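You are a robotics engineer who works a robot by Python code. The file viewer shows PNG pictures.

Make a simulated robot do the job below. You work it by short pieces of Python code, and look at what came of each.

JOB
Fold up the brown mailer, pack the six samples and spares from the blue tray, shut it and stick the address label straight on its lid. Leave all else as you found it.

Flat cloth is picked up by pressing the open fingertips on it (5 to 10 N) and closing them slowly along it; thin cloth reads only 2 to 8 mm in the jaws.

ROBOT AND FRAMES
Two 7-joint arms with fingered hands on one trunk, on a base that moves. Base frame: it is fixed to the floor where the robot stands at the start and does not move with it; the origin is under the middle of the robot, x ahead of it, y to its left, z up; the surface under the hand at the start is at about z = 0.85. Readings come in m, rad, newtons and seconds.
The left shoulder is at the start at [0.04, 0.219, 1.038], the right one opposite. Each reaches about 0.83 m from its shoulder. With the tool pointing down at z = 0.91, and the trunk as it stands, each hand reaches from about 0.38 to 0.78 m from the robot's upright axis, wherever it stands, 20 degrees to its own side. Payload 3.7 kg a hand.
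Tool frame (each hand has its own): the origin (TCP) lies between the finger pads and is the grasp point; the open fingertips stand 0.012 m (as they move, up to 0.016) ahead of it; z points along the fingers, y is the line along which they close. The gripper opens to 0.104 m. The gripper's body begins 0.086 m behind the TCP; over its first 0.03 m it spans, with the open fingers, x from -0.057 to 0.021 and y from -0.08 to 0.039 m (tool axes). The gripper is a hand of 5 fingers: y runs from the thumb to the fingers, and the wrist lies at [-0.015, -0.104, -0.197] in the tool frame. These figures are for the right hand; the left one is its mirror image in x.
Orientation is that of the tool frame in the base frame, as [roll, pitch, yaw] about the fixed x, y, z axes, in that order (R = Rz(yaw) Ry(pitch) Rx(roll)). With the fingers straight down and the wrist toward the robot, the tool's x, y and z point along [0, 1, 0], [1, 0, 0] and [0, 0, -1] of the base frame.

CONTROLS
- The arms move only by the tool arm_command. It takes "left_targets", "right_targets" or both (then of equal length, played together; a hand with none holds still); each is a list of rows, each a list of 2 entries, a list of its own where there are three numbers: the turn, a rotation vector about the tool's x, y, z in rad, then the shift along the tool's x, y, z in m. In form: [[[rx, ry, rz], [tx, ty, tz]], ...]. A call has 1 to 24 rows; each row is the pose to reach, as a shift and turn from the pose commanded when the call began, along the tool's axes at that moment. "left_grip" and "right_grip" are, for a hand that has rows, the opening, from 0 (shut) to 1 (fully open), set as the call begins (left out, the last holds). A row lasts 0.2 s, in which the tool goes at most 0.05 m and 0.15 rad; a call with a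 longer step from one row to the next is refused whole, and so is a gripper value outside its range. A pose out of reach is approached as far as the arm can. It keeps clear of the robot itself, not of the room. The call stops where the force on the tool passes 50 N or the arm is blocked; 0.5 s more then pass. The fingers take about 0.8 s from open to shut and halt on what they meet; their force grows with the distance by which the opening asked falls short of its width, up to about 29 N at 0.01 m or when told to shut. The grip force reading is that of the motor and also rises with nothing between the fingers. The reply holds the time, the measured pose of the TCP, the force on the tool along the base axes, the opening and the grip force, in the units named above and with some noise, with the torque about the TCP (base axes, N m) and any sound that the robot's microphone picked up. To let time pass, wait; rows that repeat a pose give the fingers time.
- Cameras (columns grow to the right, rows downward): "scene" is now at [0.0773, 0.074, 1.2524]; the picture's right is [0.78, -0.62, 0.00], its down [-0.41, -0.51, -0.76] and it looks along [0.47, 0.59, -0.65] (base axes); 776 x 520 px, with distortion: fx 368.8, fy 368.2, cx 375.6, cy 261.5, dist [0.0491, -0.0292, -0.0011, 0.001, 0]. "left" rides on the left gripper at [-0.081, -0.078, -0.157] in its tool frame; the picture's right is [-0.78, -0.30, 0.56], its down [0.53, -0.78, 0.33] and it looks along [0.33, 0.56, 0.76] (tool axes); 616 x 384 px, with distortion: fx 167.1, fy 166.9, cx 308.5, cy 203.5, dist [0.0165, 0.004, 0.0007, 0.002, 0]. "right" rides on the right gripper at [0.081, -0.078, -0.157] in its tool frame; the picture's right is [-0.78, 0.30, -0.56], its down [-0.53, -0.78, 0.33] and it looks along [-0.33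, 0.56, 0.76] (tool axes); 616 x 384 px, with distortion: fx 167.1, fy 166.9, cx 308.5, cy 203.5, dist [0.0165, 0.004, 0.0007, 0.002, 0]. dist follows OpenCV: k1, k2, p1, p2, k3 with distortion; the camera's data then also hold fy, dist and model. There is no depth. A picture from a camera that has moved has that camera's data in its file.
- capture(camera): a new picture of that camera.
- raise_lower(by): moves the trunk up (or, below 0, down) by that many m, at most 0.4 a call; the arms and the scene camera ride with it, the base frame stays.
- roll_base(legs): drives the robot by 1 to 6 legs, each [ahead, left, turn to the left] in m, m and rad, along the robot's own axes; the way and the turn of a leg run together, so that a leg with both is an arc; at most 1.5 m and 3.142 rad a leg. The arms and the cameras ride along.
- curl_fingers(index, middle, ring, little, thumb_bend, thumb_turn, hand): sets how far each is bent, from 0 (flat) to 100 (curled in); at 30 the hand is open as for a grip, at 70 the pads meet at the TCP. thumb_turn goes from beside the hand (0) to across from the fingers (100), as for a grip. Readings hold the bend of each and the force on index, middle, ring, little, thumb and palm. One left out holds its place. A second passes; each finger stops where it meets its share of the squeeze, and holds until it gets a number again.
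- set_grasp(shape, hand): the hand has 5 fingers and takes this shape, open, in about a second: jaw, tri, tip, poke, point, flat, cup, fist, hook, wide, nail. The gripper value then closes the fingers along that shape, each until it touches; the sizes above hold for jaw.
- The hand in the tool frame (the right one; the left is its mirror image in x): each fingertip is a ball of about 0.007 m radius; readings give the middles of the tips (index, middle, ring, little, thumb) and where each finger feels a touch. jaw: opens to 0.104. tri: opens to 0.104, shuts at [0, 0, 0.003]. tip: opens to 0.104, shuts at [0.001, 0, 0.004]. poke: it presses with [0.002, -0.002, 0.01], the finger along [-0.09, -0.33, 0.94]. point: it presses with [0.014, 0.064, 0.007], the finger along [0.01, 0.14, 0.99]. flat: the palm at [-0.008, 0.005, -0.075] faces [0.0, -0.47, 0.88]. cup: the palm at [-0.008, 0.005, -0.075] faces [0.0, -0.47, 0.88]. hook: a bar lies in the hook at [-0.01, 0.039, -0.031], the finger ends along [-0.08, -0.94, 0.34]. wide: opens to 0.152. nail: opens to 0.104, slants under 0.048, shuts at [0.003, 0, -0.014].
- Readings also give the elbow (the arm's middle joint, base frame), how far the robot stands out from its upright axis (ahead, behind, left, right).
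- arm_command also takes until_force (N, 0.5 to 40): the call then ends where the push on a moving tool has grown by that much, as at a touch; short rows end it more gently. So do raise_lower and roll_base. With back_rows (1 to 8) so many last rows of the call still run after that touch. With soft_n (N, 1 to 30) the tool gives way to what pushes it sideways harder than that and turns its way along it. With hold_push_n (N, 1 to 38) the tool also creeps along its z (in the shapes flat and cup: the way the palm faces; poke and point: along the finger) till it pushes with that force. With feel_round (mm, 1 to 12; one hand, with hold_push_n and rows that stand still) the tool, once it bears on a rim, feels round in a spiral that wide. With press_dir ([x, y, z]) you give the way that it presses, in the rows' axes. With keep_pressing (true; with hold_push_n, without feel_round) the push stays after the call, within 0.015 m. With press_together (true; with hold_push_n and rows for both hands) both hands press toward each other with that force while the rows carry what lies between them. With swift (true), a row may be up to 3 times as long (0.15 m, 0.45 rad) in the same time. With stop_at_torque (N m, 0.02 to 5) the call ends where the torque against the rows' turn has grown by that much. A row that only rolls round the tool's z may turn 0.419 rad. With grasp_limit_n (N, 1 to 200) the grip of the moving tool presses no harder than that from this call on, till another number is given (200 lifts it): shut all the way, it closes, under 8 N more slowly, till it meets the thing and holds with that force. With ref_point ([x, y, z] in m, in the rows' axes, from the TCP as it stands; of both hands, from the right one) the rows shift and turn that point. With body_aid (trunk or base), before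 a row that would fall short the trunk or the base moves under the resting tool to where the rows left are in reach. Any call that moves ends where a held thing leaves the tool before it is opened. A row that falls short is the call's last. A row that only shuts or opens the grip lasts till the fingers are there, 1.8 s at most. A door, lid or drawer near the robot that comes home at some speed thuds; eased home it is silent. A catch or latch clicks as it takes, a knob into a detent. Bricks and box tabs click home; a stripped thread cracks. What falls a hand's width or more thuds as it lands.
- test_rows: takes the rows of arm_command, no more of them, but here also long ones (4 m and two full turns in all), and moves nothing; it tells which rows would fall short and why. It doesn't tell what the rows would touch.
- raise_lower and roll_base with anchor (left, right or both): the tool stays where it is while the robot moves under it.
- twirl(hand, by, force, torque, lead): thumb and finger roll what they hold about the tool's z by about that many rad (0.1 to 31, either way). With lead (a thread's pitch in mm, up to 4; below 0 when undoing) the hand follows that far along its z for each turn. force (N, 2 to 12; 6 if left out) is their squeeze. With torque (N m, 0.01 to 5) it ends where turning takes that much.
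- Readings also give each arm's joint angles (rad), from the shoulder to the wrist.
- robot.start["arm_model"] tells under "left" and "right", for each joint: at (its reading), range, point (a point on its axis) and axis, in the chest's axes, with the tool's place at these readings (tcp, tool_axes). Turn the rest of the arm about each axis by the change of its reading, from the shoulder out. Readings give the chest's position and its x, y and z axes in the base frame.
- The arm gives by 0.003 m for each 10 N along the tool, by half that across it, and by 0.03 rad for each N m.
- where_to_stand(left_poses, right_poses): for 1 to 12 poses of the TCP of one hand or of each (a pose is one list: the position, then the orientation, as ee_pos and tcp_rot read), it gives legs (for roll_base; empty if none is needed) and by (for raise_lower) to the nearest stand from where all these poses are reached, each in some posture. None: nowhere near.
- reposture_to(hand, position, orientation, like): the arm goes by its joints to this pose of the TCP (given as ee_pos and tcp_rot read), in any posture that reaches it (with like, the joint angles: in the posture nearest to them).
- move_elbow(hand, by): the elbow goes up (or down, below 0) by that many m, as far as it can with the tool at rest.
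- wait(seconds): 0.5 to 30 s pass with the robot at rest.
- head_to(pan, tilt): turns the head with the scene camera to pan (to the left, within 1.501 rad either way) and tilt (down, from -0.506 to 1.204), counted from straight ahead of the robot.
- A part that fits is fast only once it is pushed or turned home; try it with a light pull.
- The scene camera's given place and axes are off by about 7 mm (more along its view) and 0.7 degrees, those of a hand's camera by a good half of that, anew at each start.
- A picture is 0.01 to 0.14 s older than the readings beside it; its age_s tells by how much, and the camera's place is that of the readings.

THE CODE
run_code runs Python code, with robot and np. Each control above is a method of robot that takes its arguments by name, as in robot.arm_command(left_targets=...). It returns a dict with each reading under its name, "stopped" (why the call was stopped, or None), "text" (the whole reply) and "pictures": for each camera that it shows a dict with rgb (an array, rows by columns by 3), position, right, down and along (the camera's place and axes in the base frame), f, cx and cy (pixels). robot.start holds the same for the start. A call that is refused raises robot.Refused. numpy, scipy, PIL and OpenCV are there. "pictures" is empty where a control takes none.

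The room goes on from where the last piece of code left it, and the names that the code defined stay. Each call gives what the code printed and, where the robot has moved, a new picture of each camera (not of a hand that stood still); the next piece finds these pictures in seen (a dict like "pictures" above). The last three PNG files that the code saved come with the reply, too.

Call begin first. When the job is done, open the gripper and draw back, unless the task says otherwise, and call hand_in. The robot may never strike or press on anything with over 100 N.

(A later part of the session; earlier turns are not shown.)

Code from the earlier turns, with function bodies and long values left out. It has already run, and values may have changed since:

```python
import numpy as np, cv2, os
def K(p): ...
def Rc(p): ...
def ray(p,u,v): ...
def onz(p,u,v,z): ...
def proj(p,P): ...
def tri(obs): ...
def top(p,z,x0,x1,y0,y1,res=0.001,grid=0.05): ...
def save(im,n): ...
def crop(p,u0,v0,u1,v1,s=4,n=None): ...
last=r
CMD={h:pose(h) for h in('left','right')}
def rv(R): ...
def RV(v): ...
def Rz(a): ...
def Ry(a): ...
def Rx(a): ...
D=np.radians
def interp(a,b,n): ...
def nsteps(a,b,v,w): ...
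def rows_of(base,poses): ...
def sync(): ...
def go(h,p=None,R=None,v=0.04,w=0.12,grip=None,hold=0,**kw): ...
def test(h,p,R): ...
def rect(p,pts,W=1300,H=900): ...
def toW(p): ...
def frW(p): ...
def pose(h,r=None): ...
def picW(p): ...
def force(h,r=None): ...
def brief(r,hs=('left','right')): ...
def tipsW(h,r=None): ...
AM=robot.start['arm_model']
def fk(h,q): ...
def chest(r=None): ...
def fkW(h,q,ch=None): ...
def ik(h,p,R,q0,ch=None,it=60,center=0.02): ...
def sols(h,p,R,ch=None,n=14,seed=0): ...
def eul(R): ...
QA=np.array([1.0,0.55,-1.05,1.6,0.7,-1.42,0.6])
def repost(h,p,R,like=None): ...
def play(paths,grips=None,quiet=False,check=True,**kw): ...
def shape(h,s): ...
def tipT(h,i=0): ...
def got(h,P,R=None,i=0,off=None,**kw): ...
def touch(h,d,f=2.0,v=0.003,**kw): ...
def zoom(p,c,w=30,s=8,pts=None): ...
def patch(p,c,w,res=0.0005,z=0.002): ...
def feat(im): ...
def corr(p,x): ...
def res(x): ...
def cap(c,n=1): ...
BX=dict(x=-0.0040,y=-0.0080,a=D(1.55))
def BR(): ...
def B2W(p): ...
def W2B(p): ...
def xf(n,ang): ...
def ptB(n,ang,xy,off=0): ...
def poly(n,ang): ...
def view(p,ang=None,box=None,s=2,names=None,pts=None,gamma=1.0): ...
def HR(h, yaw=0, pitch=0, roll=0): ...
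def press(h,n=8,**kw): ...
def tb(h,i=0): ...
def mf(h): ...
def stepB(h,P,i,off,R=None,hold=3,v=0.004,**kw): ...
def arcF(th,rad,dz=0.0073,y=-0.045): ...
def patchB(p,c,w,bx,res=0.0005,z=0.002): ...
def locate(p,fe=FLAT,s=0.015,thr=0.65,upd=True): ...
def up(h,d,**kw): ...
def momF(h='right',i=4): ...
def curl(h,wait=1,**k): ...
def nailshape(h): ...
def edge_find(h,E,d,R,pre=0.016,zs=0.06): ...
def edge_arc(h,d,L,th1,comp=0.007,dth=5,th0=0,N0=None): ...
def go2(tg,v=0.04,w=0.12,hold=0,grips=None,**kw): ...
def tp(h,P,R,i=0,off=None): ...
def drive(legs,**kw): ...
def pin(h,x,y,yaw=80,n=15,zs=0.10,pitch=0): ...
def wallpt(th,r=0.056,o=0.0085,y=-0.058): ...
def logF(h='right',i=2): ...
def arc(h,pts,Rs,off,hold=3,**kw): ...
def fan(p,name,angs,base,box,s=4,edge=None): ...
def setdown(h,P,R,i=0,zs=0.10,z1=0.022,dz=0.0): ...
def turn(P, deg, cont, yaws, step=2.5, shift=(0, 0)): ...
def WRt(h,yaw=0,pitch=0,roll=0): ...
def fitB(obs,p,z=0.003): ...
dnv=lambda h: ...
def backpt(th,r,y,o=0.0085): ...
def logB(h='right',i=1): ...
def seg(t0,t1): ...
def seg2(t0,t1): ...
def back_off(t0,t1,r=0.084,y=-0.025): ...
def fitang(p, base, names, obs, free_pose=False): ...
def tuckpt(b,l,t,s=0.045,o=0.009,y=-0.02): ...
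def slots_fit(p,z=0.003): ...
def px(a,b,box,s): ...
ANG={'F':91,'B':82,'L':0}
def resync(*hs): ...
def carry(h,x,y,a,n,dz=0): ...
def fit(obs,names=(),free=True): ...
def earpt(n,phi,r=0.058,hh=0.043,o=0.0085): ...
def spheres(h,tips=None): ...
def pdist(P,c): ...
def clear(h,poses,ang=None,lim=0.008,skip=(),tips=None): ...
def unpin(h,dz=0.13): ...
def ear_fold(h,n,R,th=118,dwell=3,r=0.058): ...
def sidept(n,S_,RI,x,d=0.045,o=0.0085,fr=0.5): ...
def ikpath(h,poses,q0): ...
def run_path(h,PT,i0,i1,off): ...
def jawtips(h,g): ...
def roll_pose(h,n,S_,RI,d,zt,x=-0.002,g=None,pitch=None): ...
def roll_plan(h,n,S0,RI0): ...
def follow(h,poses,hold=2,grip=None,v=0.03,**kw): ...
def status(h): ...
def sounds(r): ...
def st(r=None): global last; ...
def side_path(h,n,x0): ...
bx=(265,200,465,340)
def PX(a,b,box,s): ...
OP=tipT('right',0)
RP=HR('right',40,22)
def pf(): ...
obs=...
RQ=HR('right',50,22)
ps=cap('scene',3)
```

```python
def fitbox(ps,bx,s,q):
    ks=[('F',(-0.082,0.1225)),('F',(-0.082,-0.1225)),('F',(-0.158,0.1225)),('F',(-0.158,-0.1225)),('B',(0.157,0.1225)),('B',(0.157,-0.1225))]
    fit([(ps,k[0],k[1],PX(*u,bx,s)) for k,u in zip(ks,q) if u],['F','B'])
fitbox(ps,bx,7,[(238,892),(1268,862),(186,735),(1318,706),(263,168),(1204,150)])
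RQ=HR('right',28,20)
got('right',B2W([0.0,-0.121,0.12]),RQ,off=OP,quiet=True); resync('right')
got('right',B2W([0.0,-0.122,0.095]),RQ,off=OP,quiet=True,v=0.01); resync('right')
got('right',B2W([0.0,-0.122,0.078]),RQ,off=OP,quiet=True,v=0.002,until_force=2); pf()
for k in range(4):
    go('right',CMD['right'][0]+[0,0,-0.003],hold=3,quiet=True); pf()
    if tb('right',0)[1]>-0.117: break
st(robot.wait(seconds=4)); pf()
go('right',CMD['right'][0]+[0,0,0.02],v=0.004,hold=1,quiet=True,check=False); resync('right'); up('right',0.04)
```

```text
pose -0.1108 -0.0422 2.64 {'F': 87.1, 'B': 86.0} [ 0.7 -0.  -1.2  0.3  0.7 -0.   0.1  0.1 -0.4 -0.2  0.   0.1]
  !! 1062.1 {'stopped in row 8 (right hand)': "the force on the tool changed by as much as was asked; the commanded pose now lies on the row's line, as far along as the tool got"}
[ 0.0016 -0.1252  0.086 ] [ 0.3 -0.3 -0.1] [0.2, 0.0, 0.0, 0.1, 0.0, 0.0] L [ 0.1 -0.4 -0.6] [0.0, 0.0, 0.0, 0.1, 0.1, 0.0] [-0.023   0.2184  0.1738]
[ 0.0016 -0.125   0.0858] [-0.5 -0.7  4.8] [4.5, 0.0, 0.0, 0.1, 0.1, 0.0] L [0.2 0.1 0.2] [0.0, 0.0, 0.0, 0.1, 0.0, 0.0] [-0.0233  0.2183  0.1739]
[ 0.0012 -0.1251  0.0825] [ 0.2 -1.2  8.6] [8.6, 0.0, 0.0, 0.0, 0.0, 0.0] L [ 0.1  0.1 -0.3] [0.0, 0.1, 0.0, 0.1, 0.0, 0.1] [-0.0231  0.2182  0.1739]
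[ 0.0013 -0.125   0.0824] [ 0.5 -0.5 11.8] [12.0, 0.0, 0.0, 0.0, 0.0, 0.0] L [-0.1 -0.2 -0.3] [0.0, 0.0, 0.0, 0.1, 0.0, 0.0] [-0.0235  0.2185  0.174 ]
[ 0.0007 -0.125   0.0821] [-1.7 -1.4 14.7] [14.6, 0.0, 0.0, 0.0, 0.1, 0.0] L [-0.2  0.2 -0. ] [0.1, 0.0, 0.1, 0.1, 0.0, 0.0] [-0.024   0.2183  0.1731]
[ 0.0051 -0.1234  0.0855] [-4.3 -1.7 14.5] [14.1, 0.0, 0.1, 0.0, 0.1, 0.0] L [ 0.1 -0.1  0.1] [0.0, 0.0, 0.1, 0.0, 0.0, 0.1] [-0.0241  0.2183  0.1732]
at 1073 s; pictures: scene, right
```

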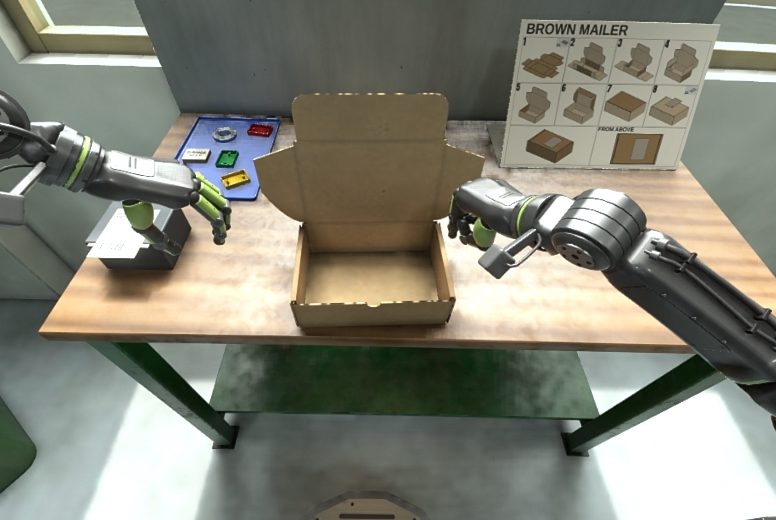

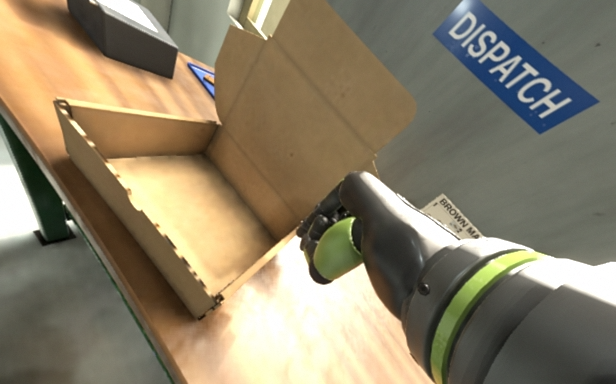

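```python
got('right',B2W([0.0,-0.1185,0.095]),RQ,off=OP,quiet=True,v=0.01); resync('right'); print(tb('right',0))
got('right',B2W([0.0,-0.1185,0.078]),RQ,off=OP,quiet=True,v=0.002,until_force=2); pf()
for k in range(4):
    go('right',CMD['right'][0]+[0,0,-0.003],hold=3,quiet=True); pf()
    if tb('right',0)[1]>-0.1165: break
st(robot.wait(seconds=3)); pf()
go('right',CMD['right'][0]+[0,0,0.02],v=0.004,hold=1,quiet=True,check=False); resync('right'); up('right',0.05)
go('right',B2W([-0.02,-0.25,0.17]),HR('right',42,10),quiet=True)
```

```text
[-0.0014 -0.1209  0.0943]
  !! 1077.8 {'stopped in row 7 (right hand)': "the force on the tool changed by as much as was asked; the commanded pose now lies on the row's line, as far along as the tool got"}
[ 0.0009 -0.1203  0.0846] [-0.3 -0.5  1.1] [0.6, 0.0, 0.0, 0.1, 0.0, 0.1] L [0.7 0.6 0. ] [0.1, 0.0, 0.1, 0.0, 0.1, 0.1] [-0.0227  0.2182  0.1731]
[ 0.0007 -0.1202  0.0843] [-0.3  0.3  4.8] [4.8, 0.0, 0.0, 0.1, 0.0, 0.0] L [-0.5 -0.1  0.5] [0.0, 0.0, 0.0, 0.0, 0.0, 0.1] [-0.0229  0.2184  0.1731]
[ 0.     -0.1198  0.0845] [-0.5 -0.4  8.4] [8.4, 0.1, 0.0, 0.0, 0.0, 0.0] L [ 0.1  0.1 -0.2] [0.0, 0.0, 0.0, 0.0, 0.1, 0.0] [-0.023   0.2183  0.1731]
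[ 0.     -0.1196  0.0844] [-1.4 -0.5 12.1] [12.3, 0.1, 0.0, 0.0, 0.0, 0.0] L [-0.4  0.3  0.2] [0.0, 0.0, 0.0, 0.0, 0.1, 0.0] [-0.024   0.2182  0.1736]
[ 0.0023 -0.1194  0.0834] [ 0.4 -0.9 16.2] [16.7, 0.0, 0.0, 0.0, 0.0, 0.0] L [ 0.1  0.1 -0.1] [0.1, 0.1, 0.0, 0.0, 0.0, 0.0] [-0.0238  0.2186  0.1738]
[ 0.0009 -0.119   0.0855] [ 3.8  0.2 16.2] [16.3, 0.0, 0.0, 0.1, 0.0, 0.1] L [-0.1  0.1 -0. ] [0.0, 0.0, 0.0, 0.0, 0.0, 0.0] [-0.0232  0.2187  0.1741]
at 1089 s; pictures: scene, right
```

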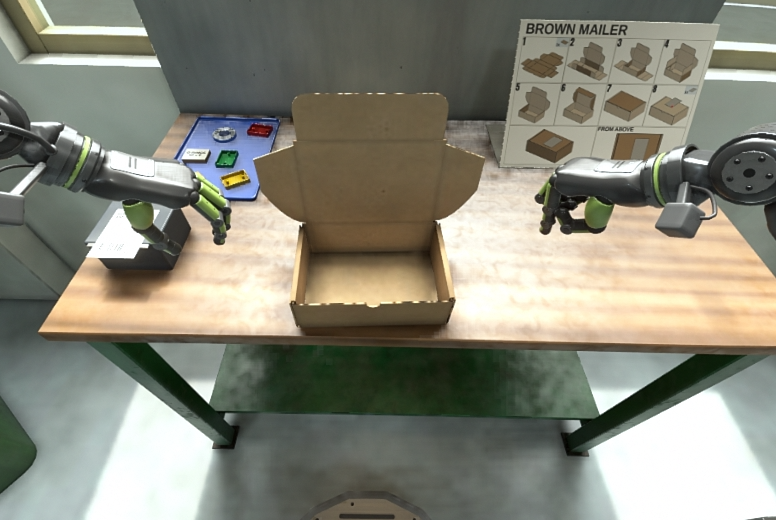

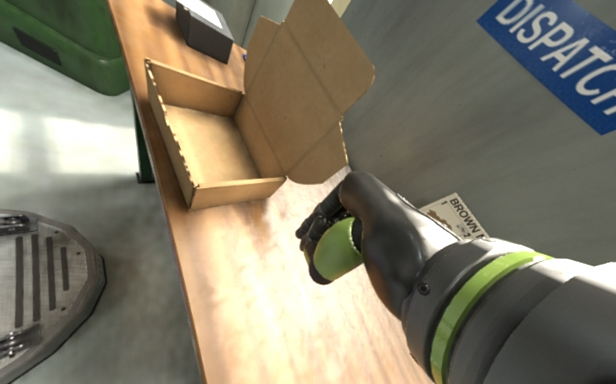

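```python
def wts(h,PR):
    r=robot.where_to_stand(**{h+'_poses':[frW(p).tolist()+eul(R) for p,R in PR]}); return r
for nm,p,yaw,pt in (('red',[0.39,0.26,0.012],0,0),('red',[0.39,0.26,0.012],0,20),('red',[0.39,0.26,0.012],90,0),('ring',[0.365,0.345,0.012],0,0),('ring',[0.365,0.345,0.012],90,0),('yel',[0.18,0.275,0.012],0,0)):
    r=wts('left',[(np.array(p),WRt('left',yaw,pt))]); print(nm,yaw,pt,r['text'][:300])
print(chest(), last['stands out'])
st(robot.head_to(pan=1.0,tilt=0.7)); p1=cap('scene'); save(view(p1,s=2),'a')
st(robot.head_to(pan=0.0,tilt=1.2)); p2=cap('scene'); save(view(p2,s=2),'b')
st(robot.head_to(pan=0.35,tilt=0.5)); p3=cap('scene',3); save(view(p3,box=(260,150,500,310),s=6),'c')
```

```text
red 0 0 legs: [[0.15, 0.225, 0.0], [0.0, 0.0, -1.047]]
by: -0.1
red 0 20 legs: [[0.15, 0.15, 0.0], [0.0, 0.0, -1.047]]
by: -0.1
red 90 0 legs: [[0.525, 0.825, 0.0], [0.0, 0.0, -1.571]]
by: 0.0
ring 0 0 legs: [[0.15, 0.3, 0.0], [0.0, 0.0, -1.047]]
by: -0.1
ring 90 0 legs: [[0.6, 0.825, 0.0], [0.0, 0.0, -1.047]]
by: 0.0
yel 0 0 legs: [[0.15, 0.075, 0.0]]
by: -0.1
(array([-0.6028, -0.0397,  0.3568]), array([[ 1.0001,  0.0023,  0.0018],
       [-0.0023,  1.0001, -0.0001],
       [-0.0018,  0.0001,  1.    ]])) [0.534, 0.311, 0.581, 0.581]
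at 1094 s; pictures: scene, a.png, b.png, c.png
```

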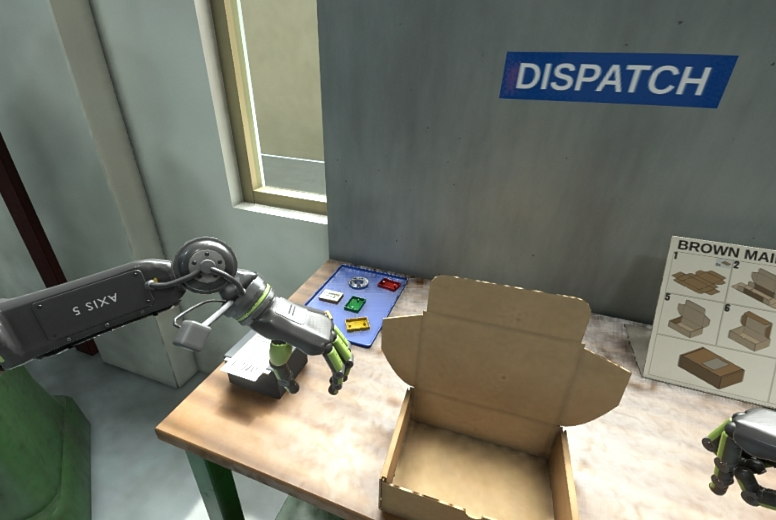

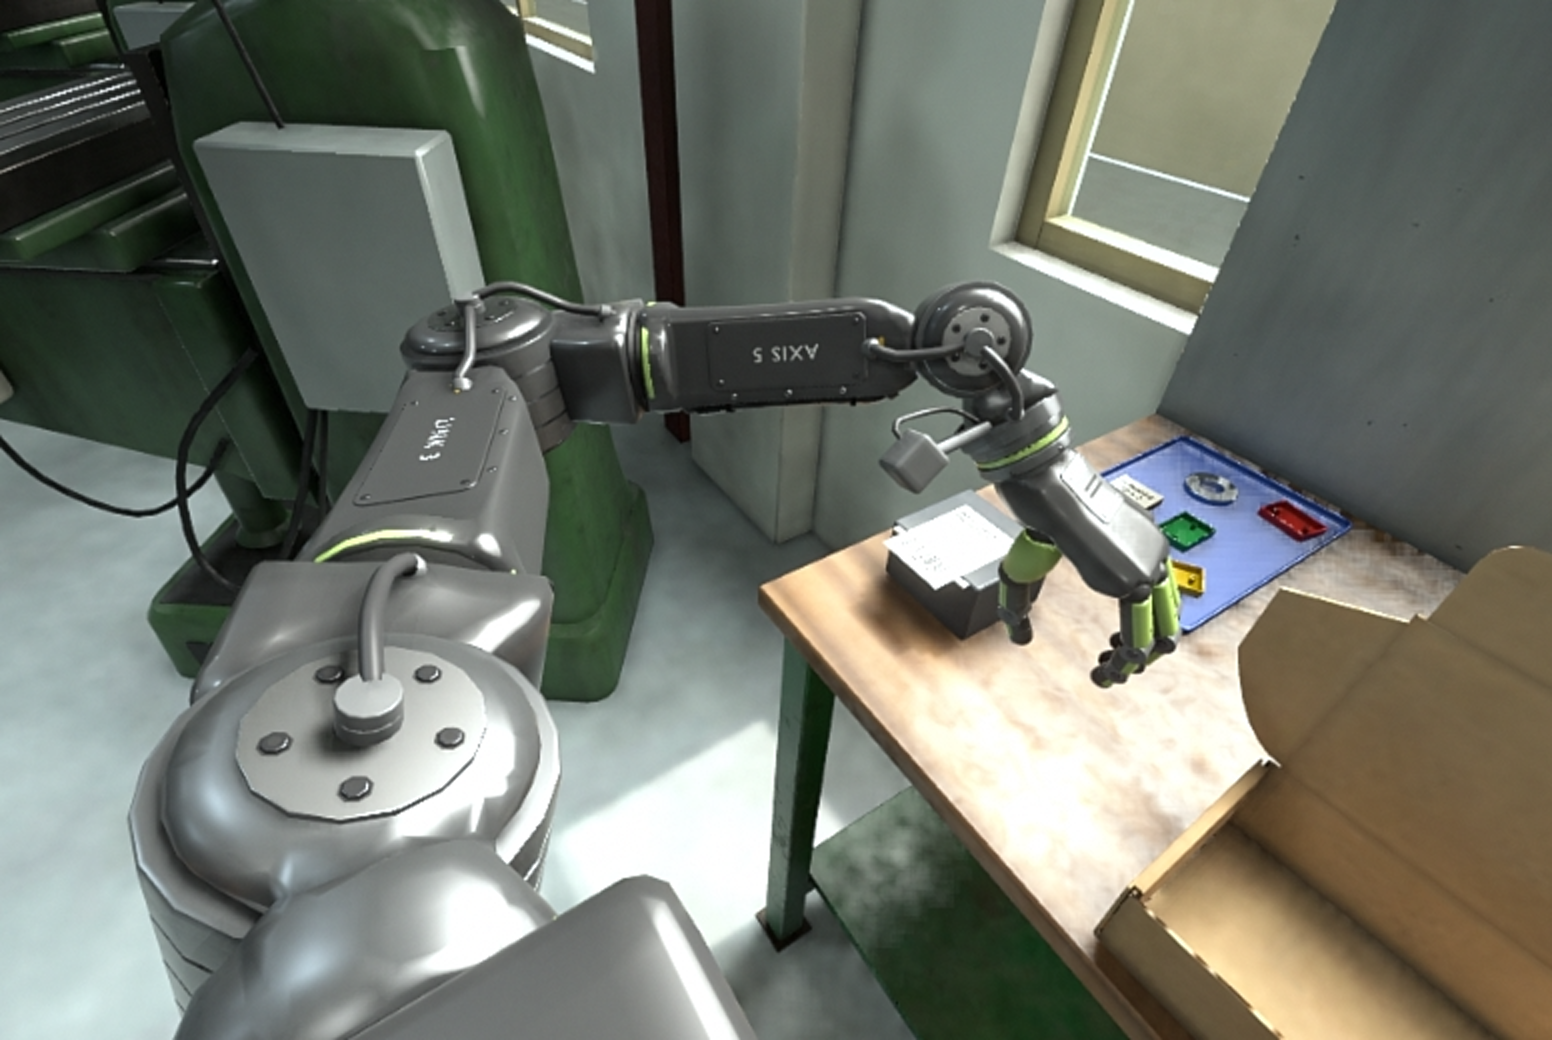

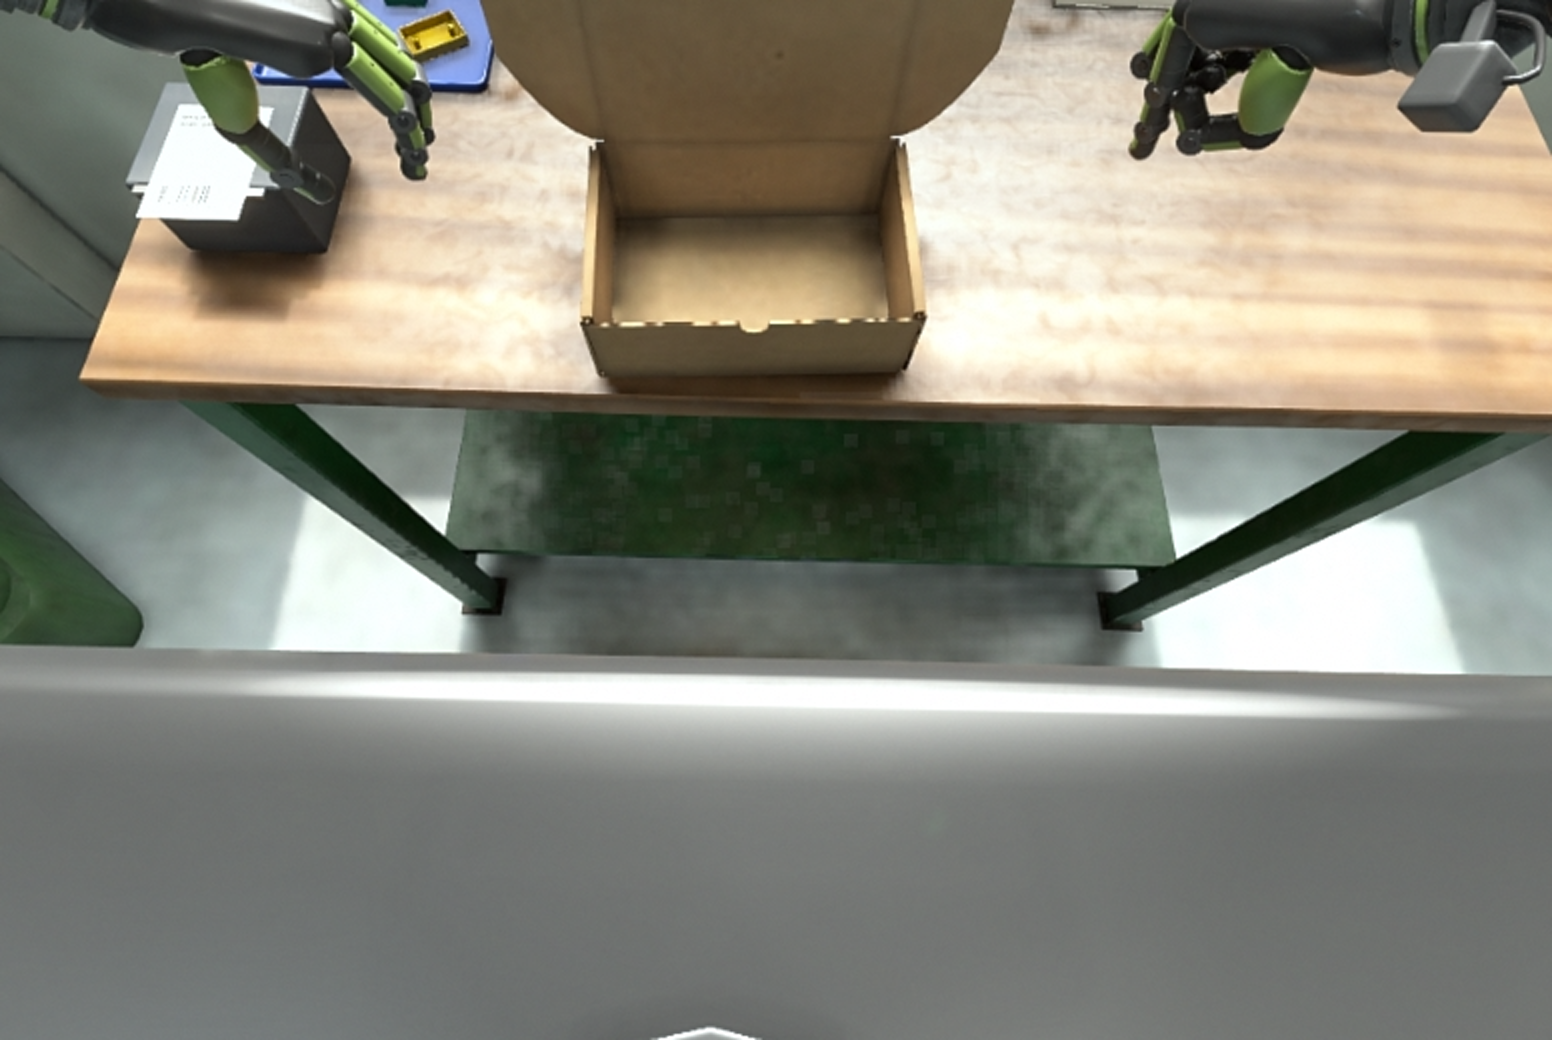

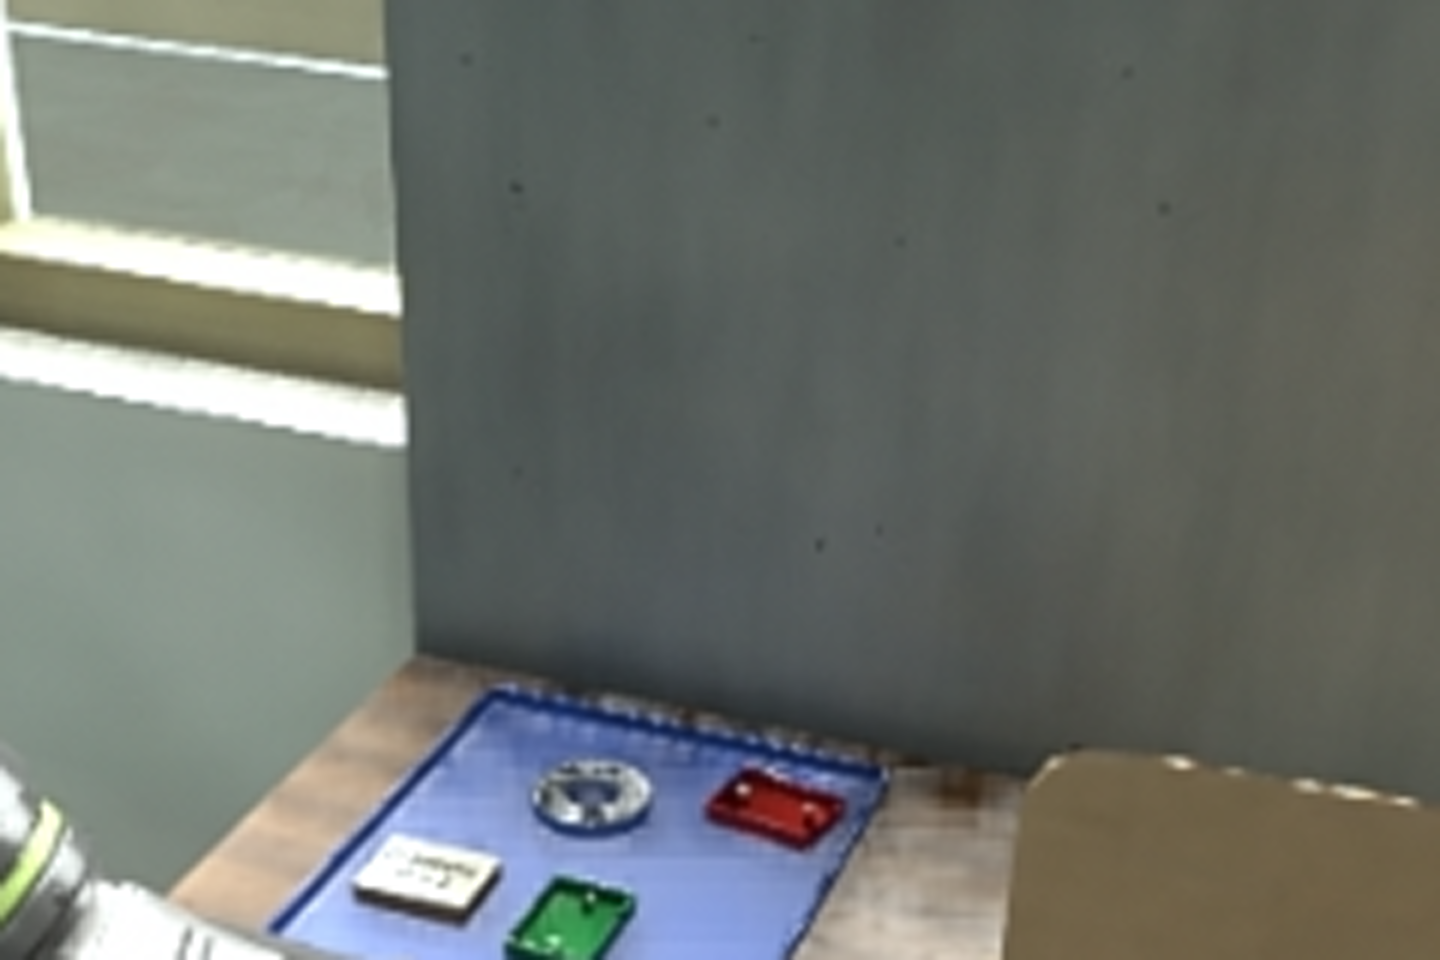

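```python
st(robot.head_to(pan=0.35,tilt=0.6))
go('left',B2W([-0.12,0.22,0.16]),HR('left',70,5),quiet=True)
pA=cap('scene',4)
save(top(pA,0.012,0.09,0.48,0.19,0.47,res=0.0004),'a')
print(AM['left']['range'])
```

```text
[[-1.15192, 2.96706], [-0.40143, 2.56563], [-2.56563, 2.56563], [0.03491, 2.51327], [-2.86234, 2.86234], [-2.00713, 2.00713], [-3.00197, 3.00197]]
at 1096 s; pictures: scene, left, a.png
```

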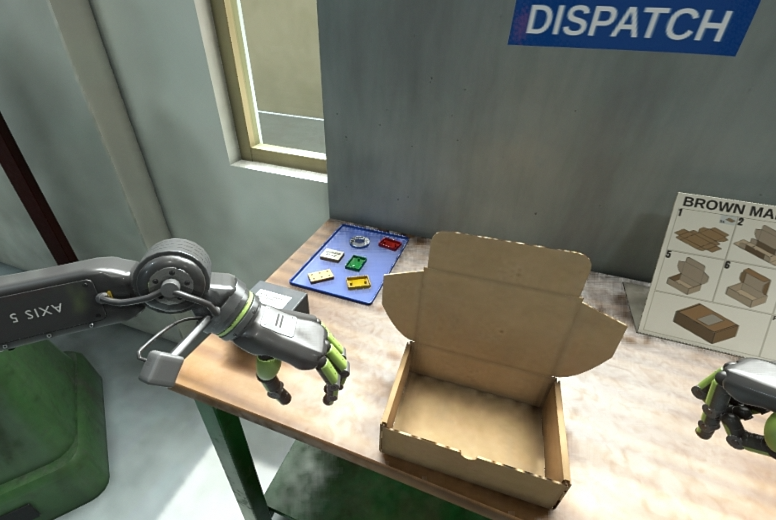

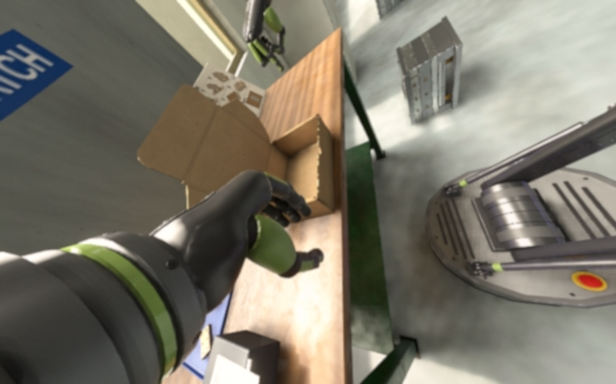

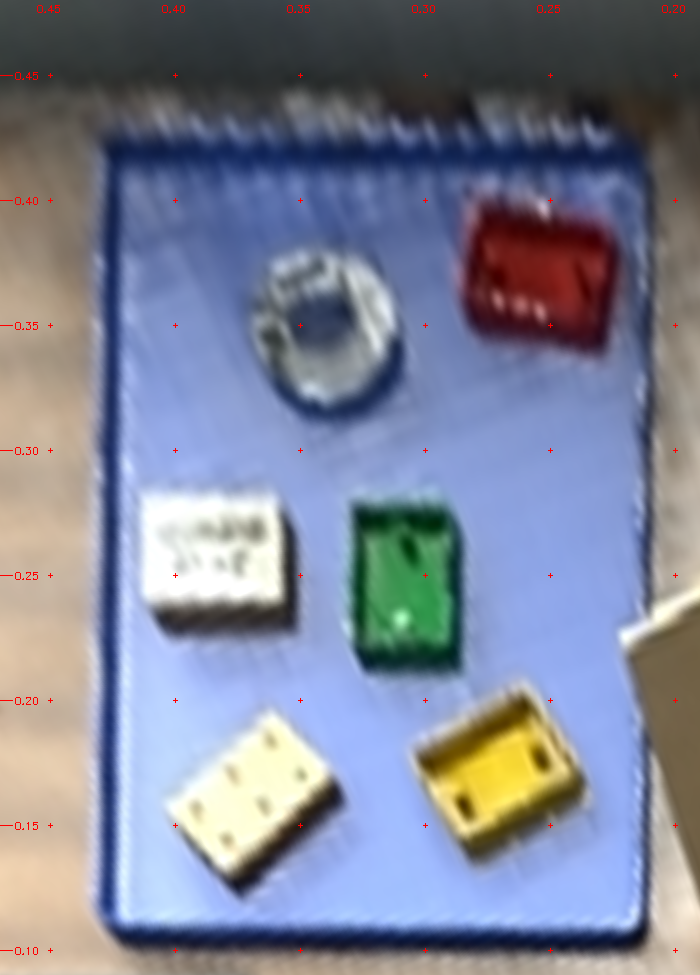

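```python
IT={'yel':([0.172,0.27],-30),'wood':([0.162,0.368],-42),'green':([0.247,0.308],0),'carton':([0.26,0.385],0),'ring':([0.35,0.34],0),'red':([0.37,0.255],10)}
T=[(np.array([*p,z]),WRt('left',yw,0)) for p,yw in IT.values() for z in (0.015,)]
T+= [(np.array([0.37,0.255,0.10]),WRt('left',10,0)),(np.array([0.0,0.25,0.14]),WRt('left',30,0)),(np.array([-0.12,0.15,0.14]),WRt('left',70,0))]
T+=[(B2W([x,y,z]),HR('left',90,0)) for x,y,z in ((0.02,-0.065,0.015),(-0.04,0.05,0.015),(-0.04,0.05,0.13))]
res=[]
for hd in (-30,-45,-60):
  for cy in (0.1,0.2,0.3):
    for cz in (0.22,0.30,0.36):
        ch=(np.array([-0.46,cy,cz]),Rz(D(hd))); ms=[]
        for p,R_ in T:
            q,e,m=ik('left',p,R_,QA,ch,it=40); ms.append(m if e<2e-3 else -1)
        res.append((min(ms),hd,cy,cz,np.round(ms,2)))
for r in sorted(res,key=lambda r:-r[0])[:10]: print(r)
```

```text
(np.float64(0.07506701424978157), -45, 0.3, 0.22, array([0.14, 0.08, 0.58, 0.78, 0.73, 0.8 , 0.66, 0.09, 0.08, 0.72, 0.43, 0.49]))
(np.float64(0.04300728213937299), -30, 0.2, 0.22, array([0.23, 0.19, 0.65, 0.76, 0.81, 0.59, 0.52, 0.14, 0.04, 0.68, 0.3 , 0.37]))
(-1, -30, 0.1, 0.22, array([ 0.32,  0.38,  0.79,  0.93,  0.84,  0.66,  0.6 ,  0.14, -1.  ,  0.5 ,  0.03,  0.11]))
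(-1, -30, 0.1, 0.3, array([ 0.46,  0.54,  0.98,  1.13,  0.77,  0.57,  0.66,  0.05, -1.  ,  0.54,  0.08,  0.03]))
(-1, -30, 0.1, 0.36, array([ 0.55,  0.64,  1.08,  1.23,  0.64,  0.36,  0.61,  0.05, -1.  ,  0.62,  0.18,  0.03]))
(-1, -30, 0.2, 0.3, array([ 0.3 ,  0.3 ,  0.79,  0.93,  0.84,  0.5 ,  0.59,  0.05, -1.  ,  0.67,  0.35,  0.31]))
(-1, -30, 0.2, 0.36, array([ 0.38,  0.39,  0.91,  1.06,  0.71,  0.16,  0.54,  0.05, -1.  ,  0.65,  0.44,  0.31]))
(-1, -30, 0.3, 0.22, array([ 0.2 ,  0.15,  0.56,  0.64,  0.78, -1.  , -1.  ,  0.27,  0.27,  0.37,  0.65,  0.65]))
(-1, -30, 0.3, 0.3, array([ 0.23,  0.18,  0.68,  0.78,  0.73, -1.  , -1.  ,  0.2 ,  0.19,  0.36,  0.65,  0.66]))
(-1, -30, 0.3, 0.36, array([ 0.29,  0.24,  0.79,  0.9 ,  0.59, -1.  , -1.  ,  0.19,  0.18,  0.33,  0.65,  0.66]))
at 1096 s; pictures: none, as the robot has not moved
```

```python
BX0=dict(BX); BX.update(x=-0.02,y=-0.09,a=0)
T=[(np.array([*p,z]),WRt('left',yw,0)) for p,yw in IT.values() for z in (0.015,)]
T+= [(np.array([0.37,0.255,0.10]),WRt('left',10,0)),(np.array([0.17,0.3,0.12]),WRt('left',-30,0)),(np.array([0.10,0.22,0.13]),WRt('left',45,0)),(np.array([-0.03,0.12,0.13]),WRt('left',80,0))]
T+=[(B2W([x,y,z]),HR('left',90,0)) for x,y,z in ((0.02,-0.065,0.015),(-0.04,0.05,0.015),(-0.04,0.05,0.13))]
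res=[]
for hd in (-30,-40,-50):
  for cy in (0.1,0.17,0.24):
    for cz in (0.22,0.30,0.36):
        ch=(np.array([-0.46,cy,cz]),Rz(D(hd))); ms=[]
        for p,R_ in T:
            q,e,m=ik('left',p,R_,QA,ch,it=40); ms.append(m if e<2e-3 else -1)
        res.append((round(min(ms),2),hd,cy,cz,np.round(ms,2)))
for r in sorted(res,key=lambda r:-r[0])[:8]: print(r)
BX.update(BX0)
```

```text
(np.float64(0.29), -30, 0.17, 0.36, array([0.42, 0.45, 0.96, 1.11, 0.71, 0.31, 0.59, 0.32, 0.49, 0.29, 0.59, 0.73, 0.61]))
(np.float64(0.24), -30, 0.17, 0.3, array([0.34, 0.36, 0.84, 0.99, 0.83, 0.55, 0.64, 0.24, 0.48, 0.29, 0.61, 0.65, 0.61]))
(np.float64(0.24), -40, 0.24, 0.36, array([0.35, 0.39, 0.92, 1.  , 0.95, 0.66, 0.82, 0.24, 0.41, 0.27, 0.61, 0.79, 0.67]))
(np.float64(0.22), -30, 0.1, 0.3, array([0.46, 0.54, 0.98, 1.13, 0.77, 0.57, 0.66, 0.33, 0.49, 0.22, 0.83, 0.46, 0.42]))
(np.float64(0.22), -30, 0.1, 0.36, array([0.55, 0.64, 1.08, 1.23, 0.64, 0.36, 0.61, 0.44, 0.49, 0.22, 0.81, 0.54, 0.42]))
(np.float64(0.21), -30, 0.24, 0.3, array([0.27, 0.24, 0.74, 0.86, 0.81, 0.36, 0.49, 0.21, 0.54, 0.41, 0.36, 0.76, 0.76]))
(np.float64(0.18), -30, 0.1, 0.22, array([0.32, 0.38, 0.79, 0.93, 0.84, 0.66, 0.6 , 0.18, 0.54, 0.29, 0.8 , 0.42, 0.48]))
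(np.float64(0.18), -40, 0.1, 0.22, array([0.5 , 0.54, 0.83, 0.73, 0.92, 0.89, 0.7 , 0.52, 0.46, 0.18, 0.76, 0.27, 0.34]))
at 1096 s; pictures: none, as the robot has not moved
```

```python
st(robot.head_to(pan=0.0,tilt=0.85))
shape('right','jaw')
ps=cap('scene',3); save(view(ps,ANG,box=(265,200,465,350),s=5),'a')
R=HR('right',0,0)
go('right',B2W([-0.05,-0.2,0.16]),HR('right',20,0),grip=0.35,quiet=True)
go('right',B2W([-0.083,-0.03,0.11]),R,quiet=True); resync('right')
go('right',B2W([-0.0835,-0.03,0.048]),R,quiet=True,v=0.02,until_force=3)
go('right',grip=0,hold=6,grasp_limit_n=12,quiet=True); status('right')
carry('right',-0.02,-0.09,0.0,12)
go('right',grip=0.35,hold=4,quiet=True); up('right',0.10)
go('right',[-0.22,-0.36,0.17],WRt('right',20,0),quiet=True)
ps=cap('scene',3); save(view(ps,ANG,box=(290,160,500,320),s=6),'b')
print(onz(p2,71,312,-0.85))
```

```text
mid [-0.0793 -0.0418  0.0465] th [-0.0927 -0.0306  0.0478] F [ 0.2 -0.1 -0.1] [6.1, 0.7, 2.7, 0.0, 9.7, 0.0] gap 0.0017 pin [0.  0.1 0.1]  []
  R p [-0.1063 -0.1194  0.0493] F [-1.9 -0.2  2.4] gap 0.0014 ff [6.3, 0.7, 2.4, 0.0, 10.8, 0.1]
[-0.2274  1.0718 -0.85  ]
at 1119 s; pictures: scene, right, a.png, b.png
```

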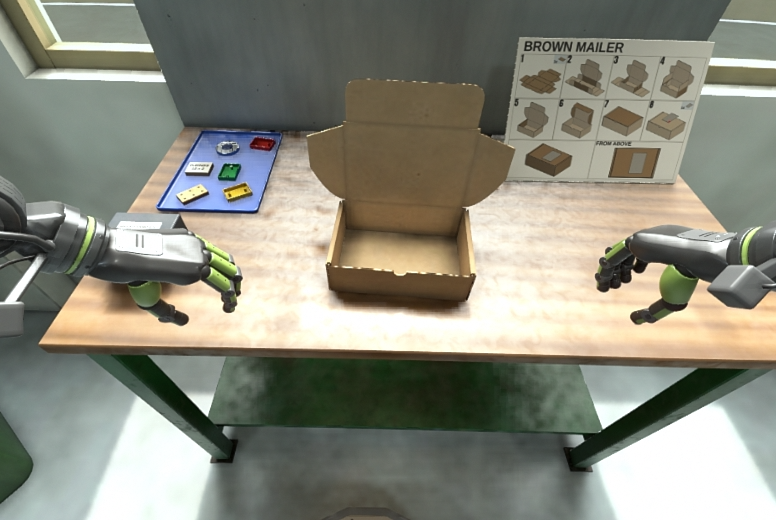

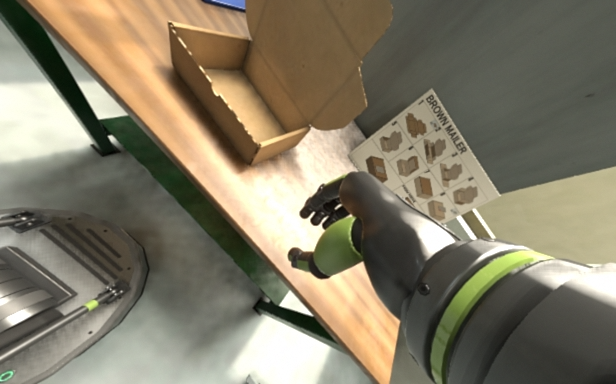

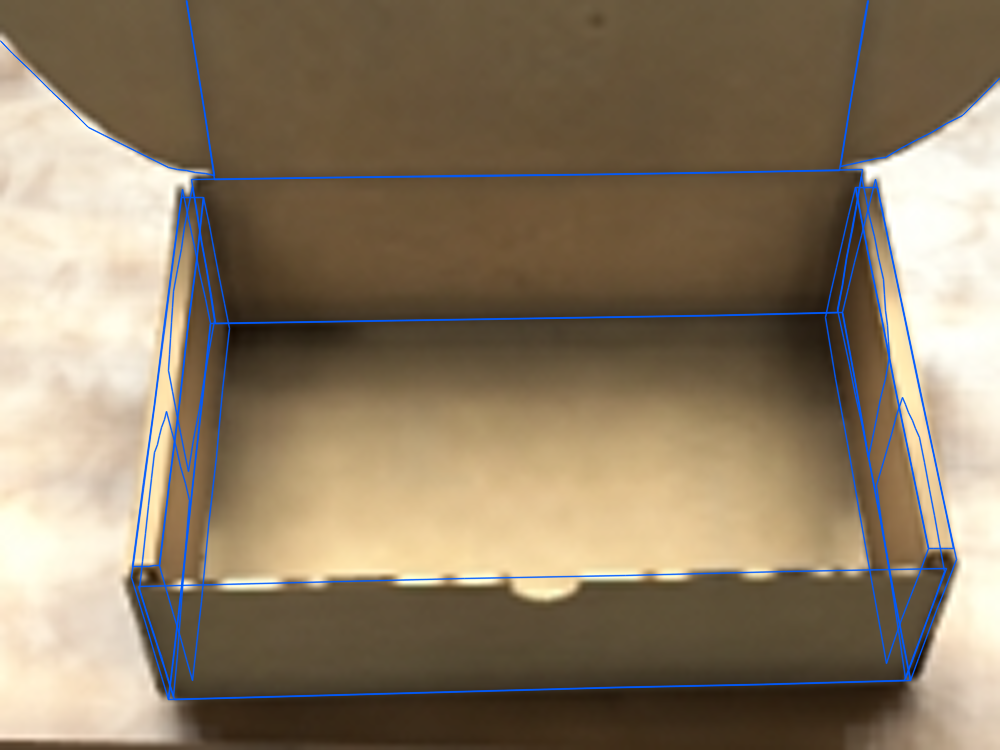

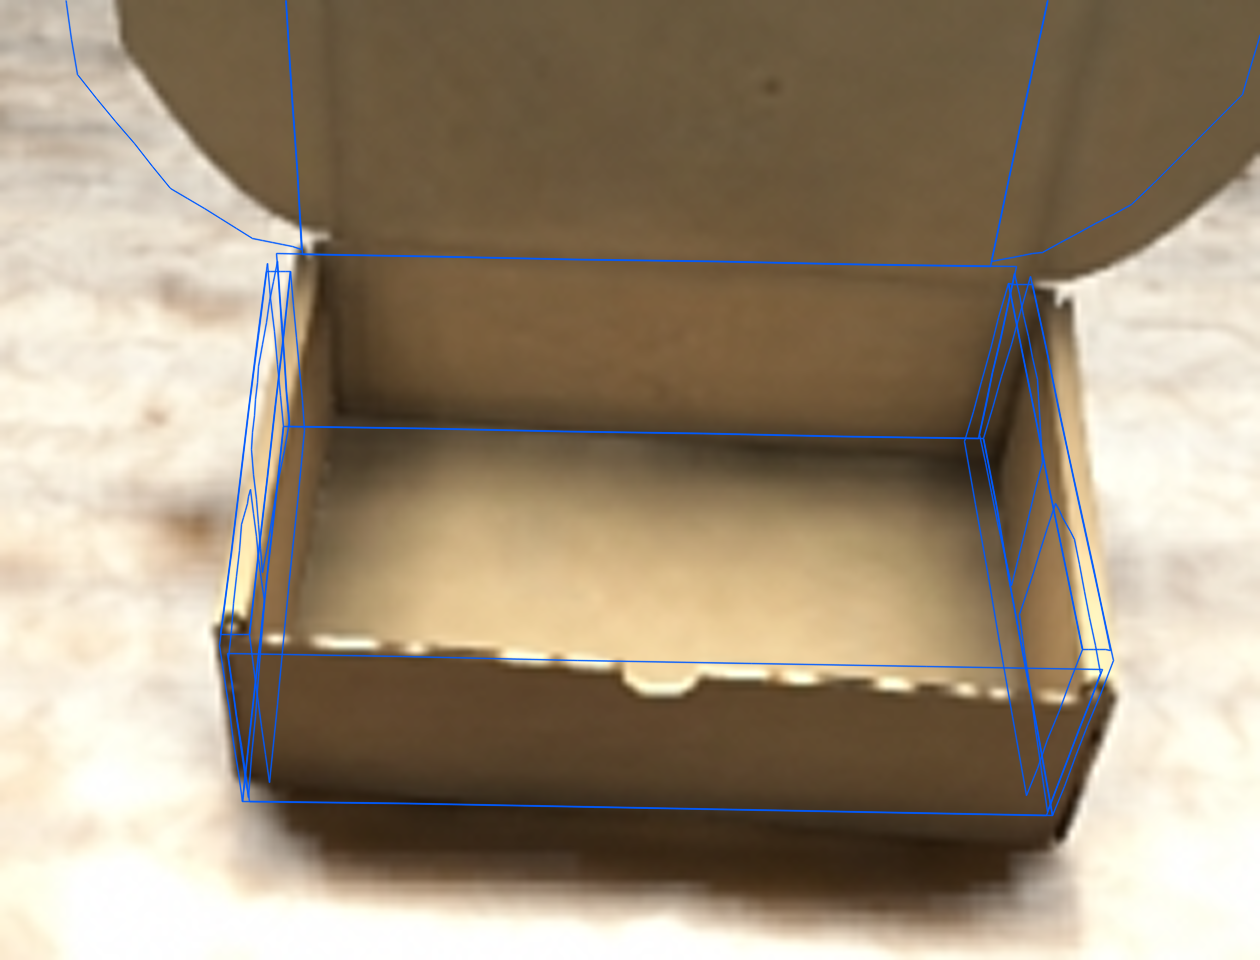

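```python
fitbox(ps,(290,160,500,320),6,[(244,780),(1052,848),(226,636),(1100,700),(312,241),(1058,288)])
go('left',[-0.17,0.33,0.2],WRt('left',40,5),quiet=True)
repost('left',[-0.17,0.35,0.2],WRt('left',-15,0),like=QA)
print(last['stands out'])
drive([[0,0.21,0],[0,0,D(-35)]])
print(pose('left')[0],pose('right')[0])
```

```text
pose -0.0225 -0.0949 -4.34 {'F': 87.2, 'B': 85.4} [ 0.7  0.5 -0.9 -0.3 -0.1 -0.2  0.3  0.2  0.4 -0.1 -0.4  0.3]
like [ 0.9   1.47 -0.73  2.13  1.11 -1.34  0.91] 2.755308995371296e-16 0.3860971715568664
  L p [-0.1692  0.3494  0.2   ] F [ 0.3 -0.3  0.2] gap 0.0415 ff [0.0, 0.1, 0.1, 0.0, 0.1, 0.0]
[1.1, 1.473, -0.909, 2.129, 1.126, -1.356, 0.922]
[0.495, 0.316, 0.602, 0.605]
[-0.1486, 0.2704, -0.209] None [-0.6028  0.1707  0.3506]
[-0.0249  0.2444  0.1995] [-0.4725 -0.3104  0.1715]
at 1129 s; pictures: scene, right, left
```

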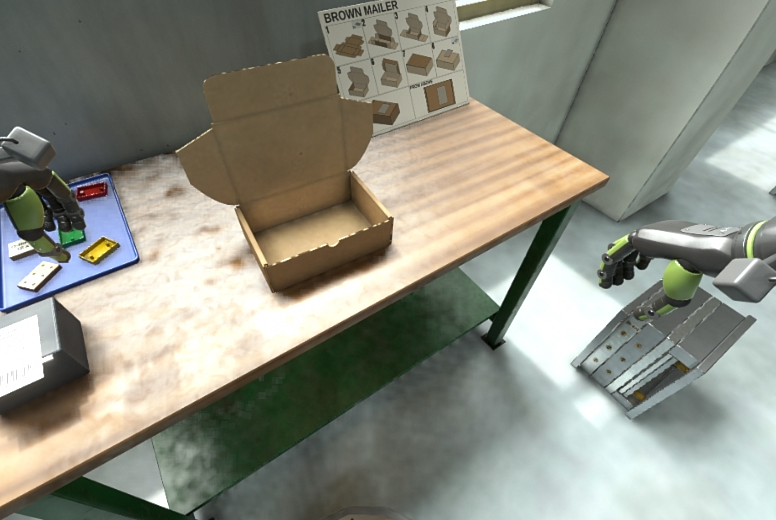

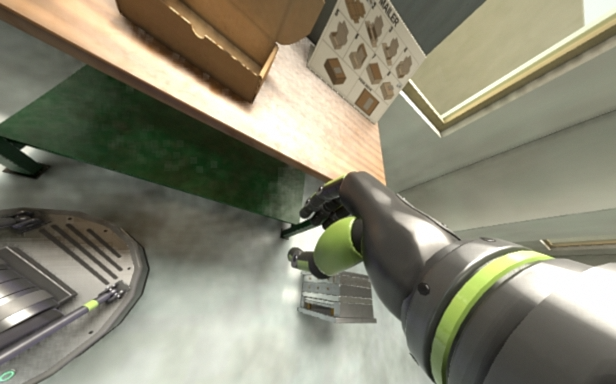

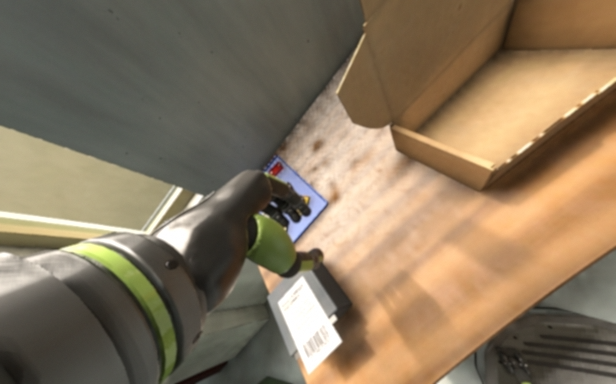

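```python
d=0.125
r=drive([[d*np.cos(D(35)),d*np.sin(D(35)),0]]); print(r['text'][:200] if not r['text'].startswith('t:') else '')
st(robot.raise_lower(by=-0.03)); sync(); print(chest()[0],pose('left')[0])
go('left',[0.08,0.2,0.17],WRt('left',10,0),quiet=True)
st(robot.head_to(pan=0.55,tilt=0.65))
pB=cap('scene',4); pL=cap('left',3)
save(top(pB,0.012,0.09,0.48,0.19,0.47,res=0.0004),'a')
save(top(pL,0.012,0.09,0.48,0.19,0.47,res=0.0004),'b')
```

```text
[-0.0341, 0.3185, -0.213] None [-0.477   0.1724  0.352 ]

[-0.478   0.1718  0.3209] [0.0998 0.2458 0.1699]
at 1134 s; pictures: scene, right, left, a.png, b.png
```

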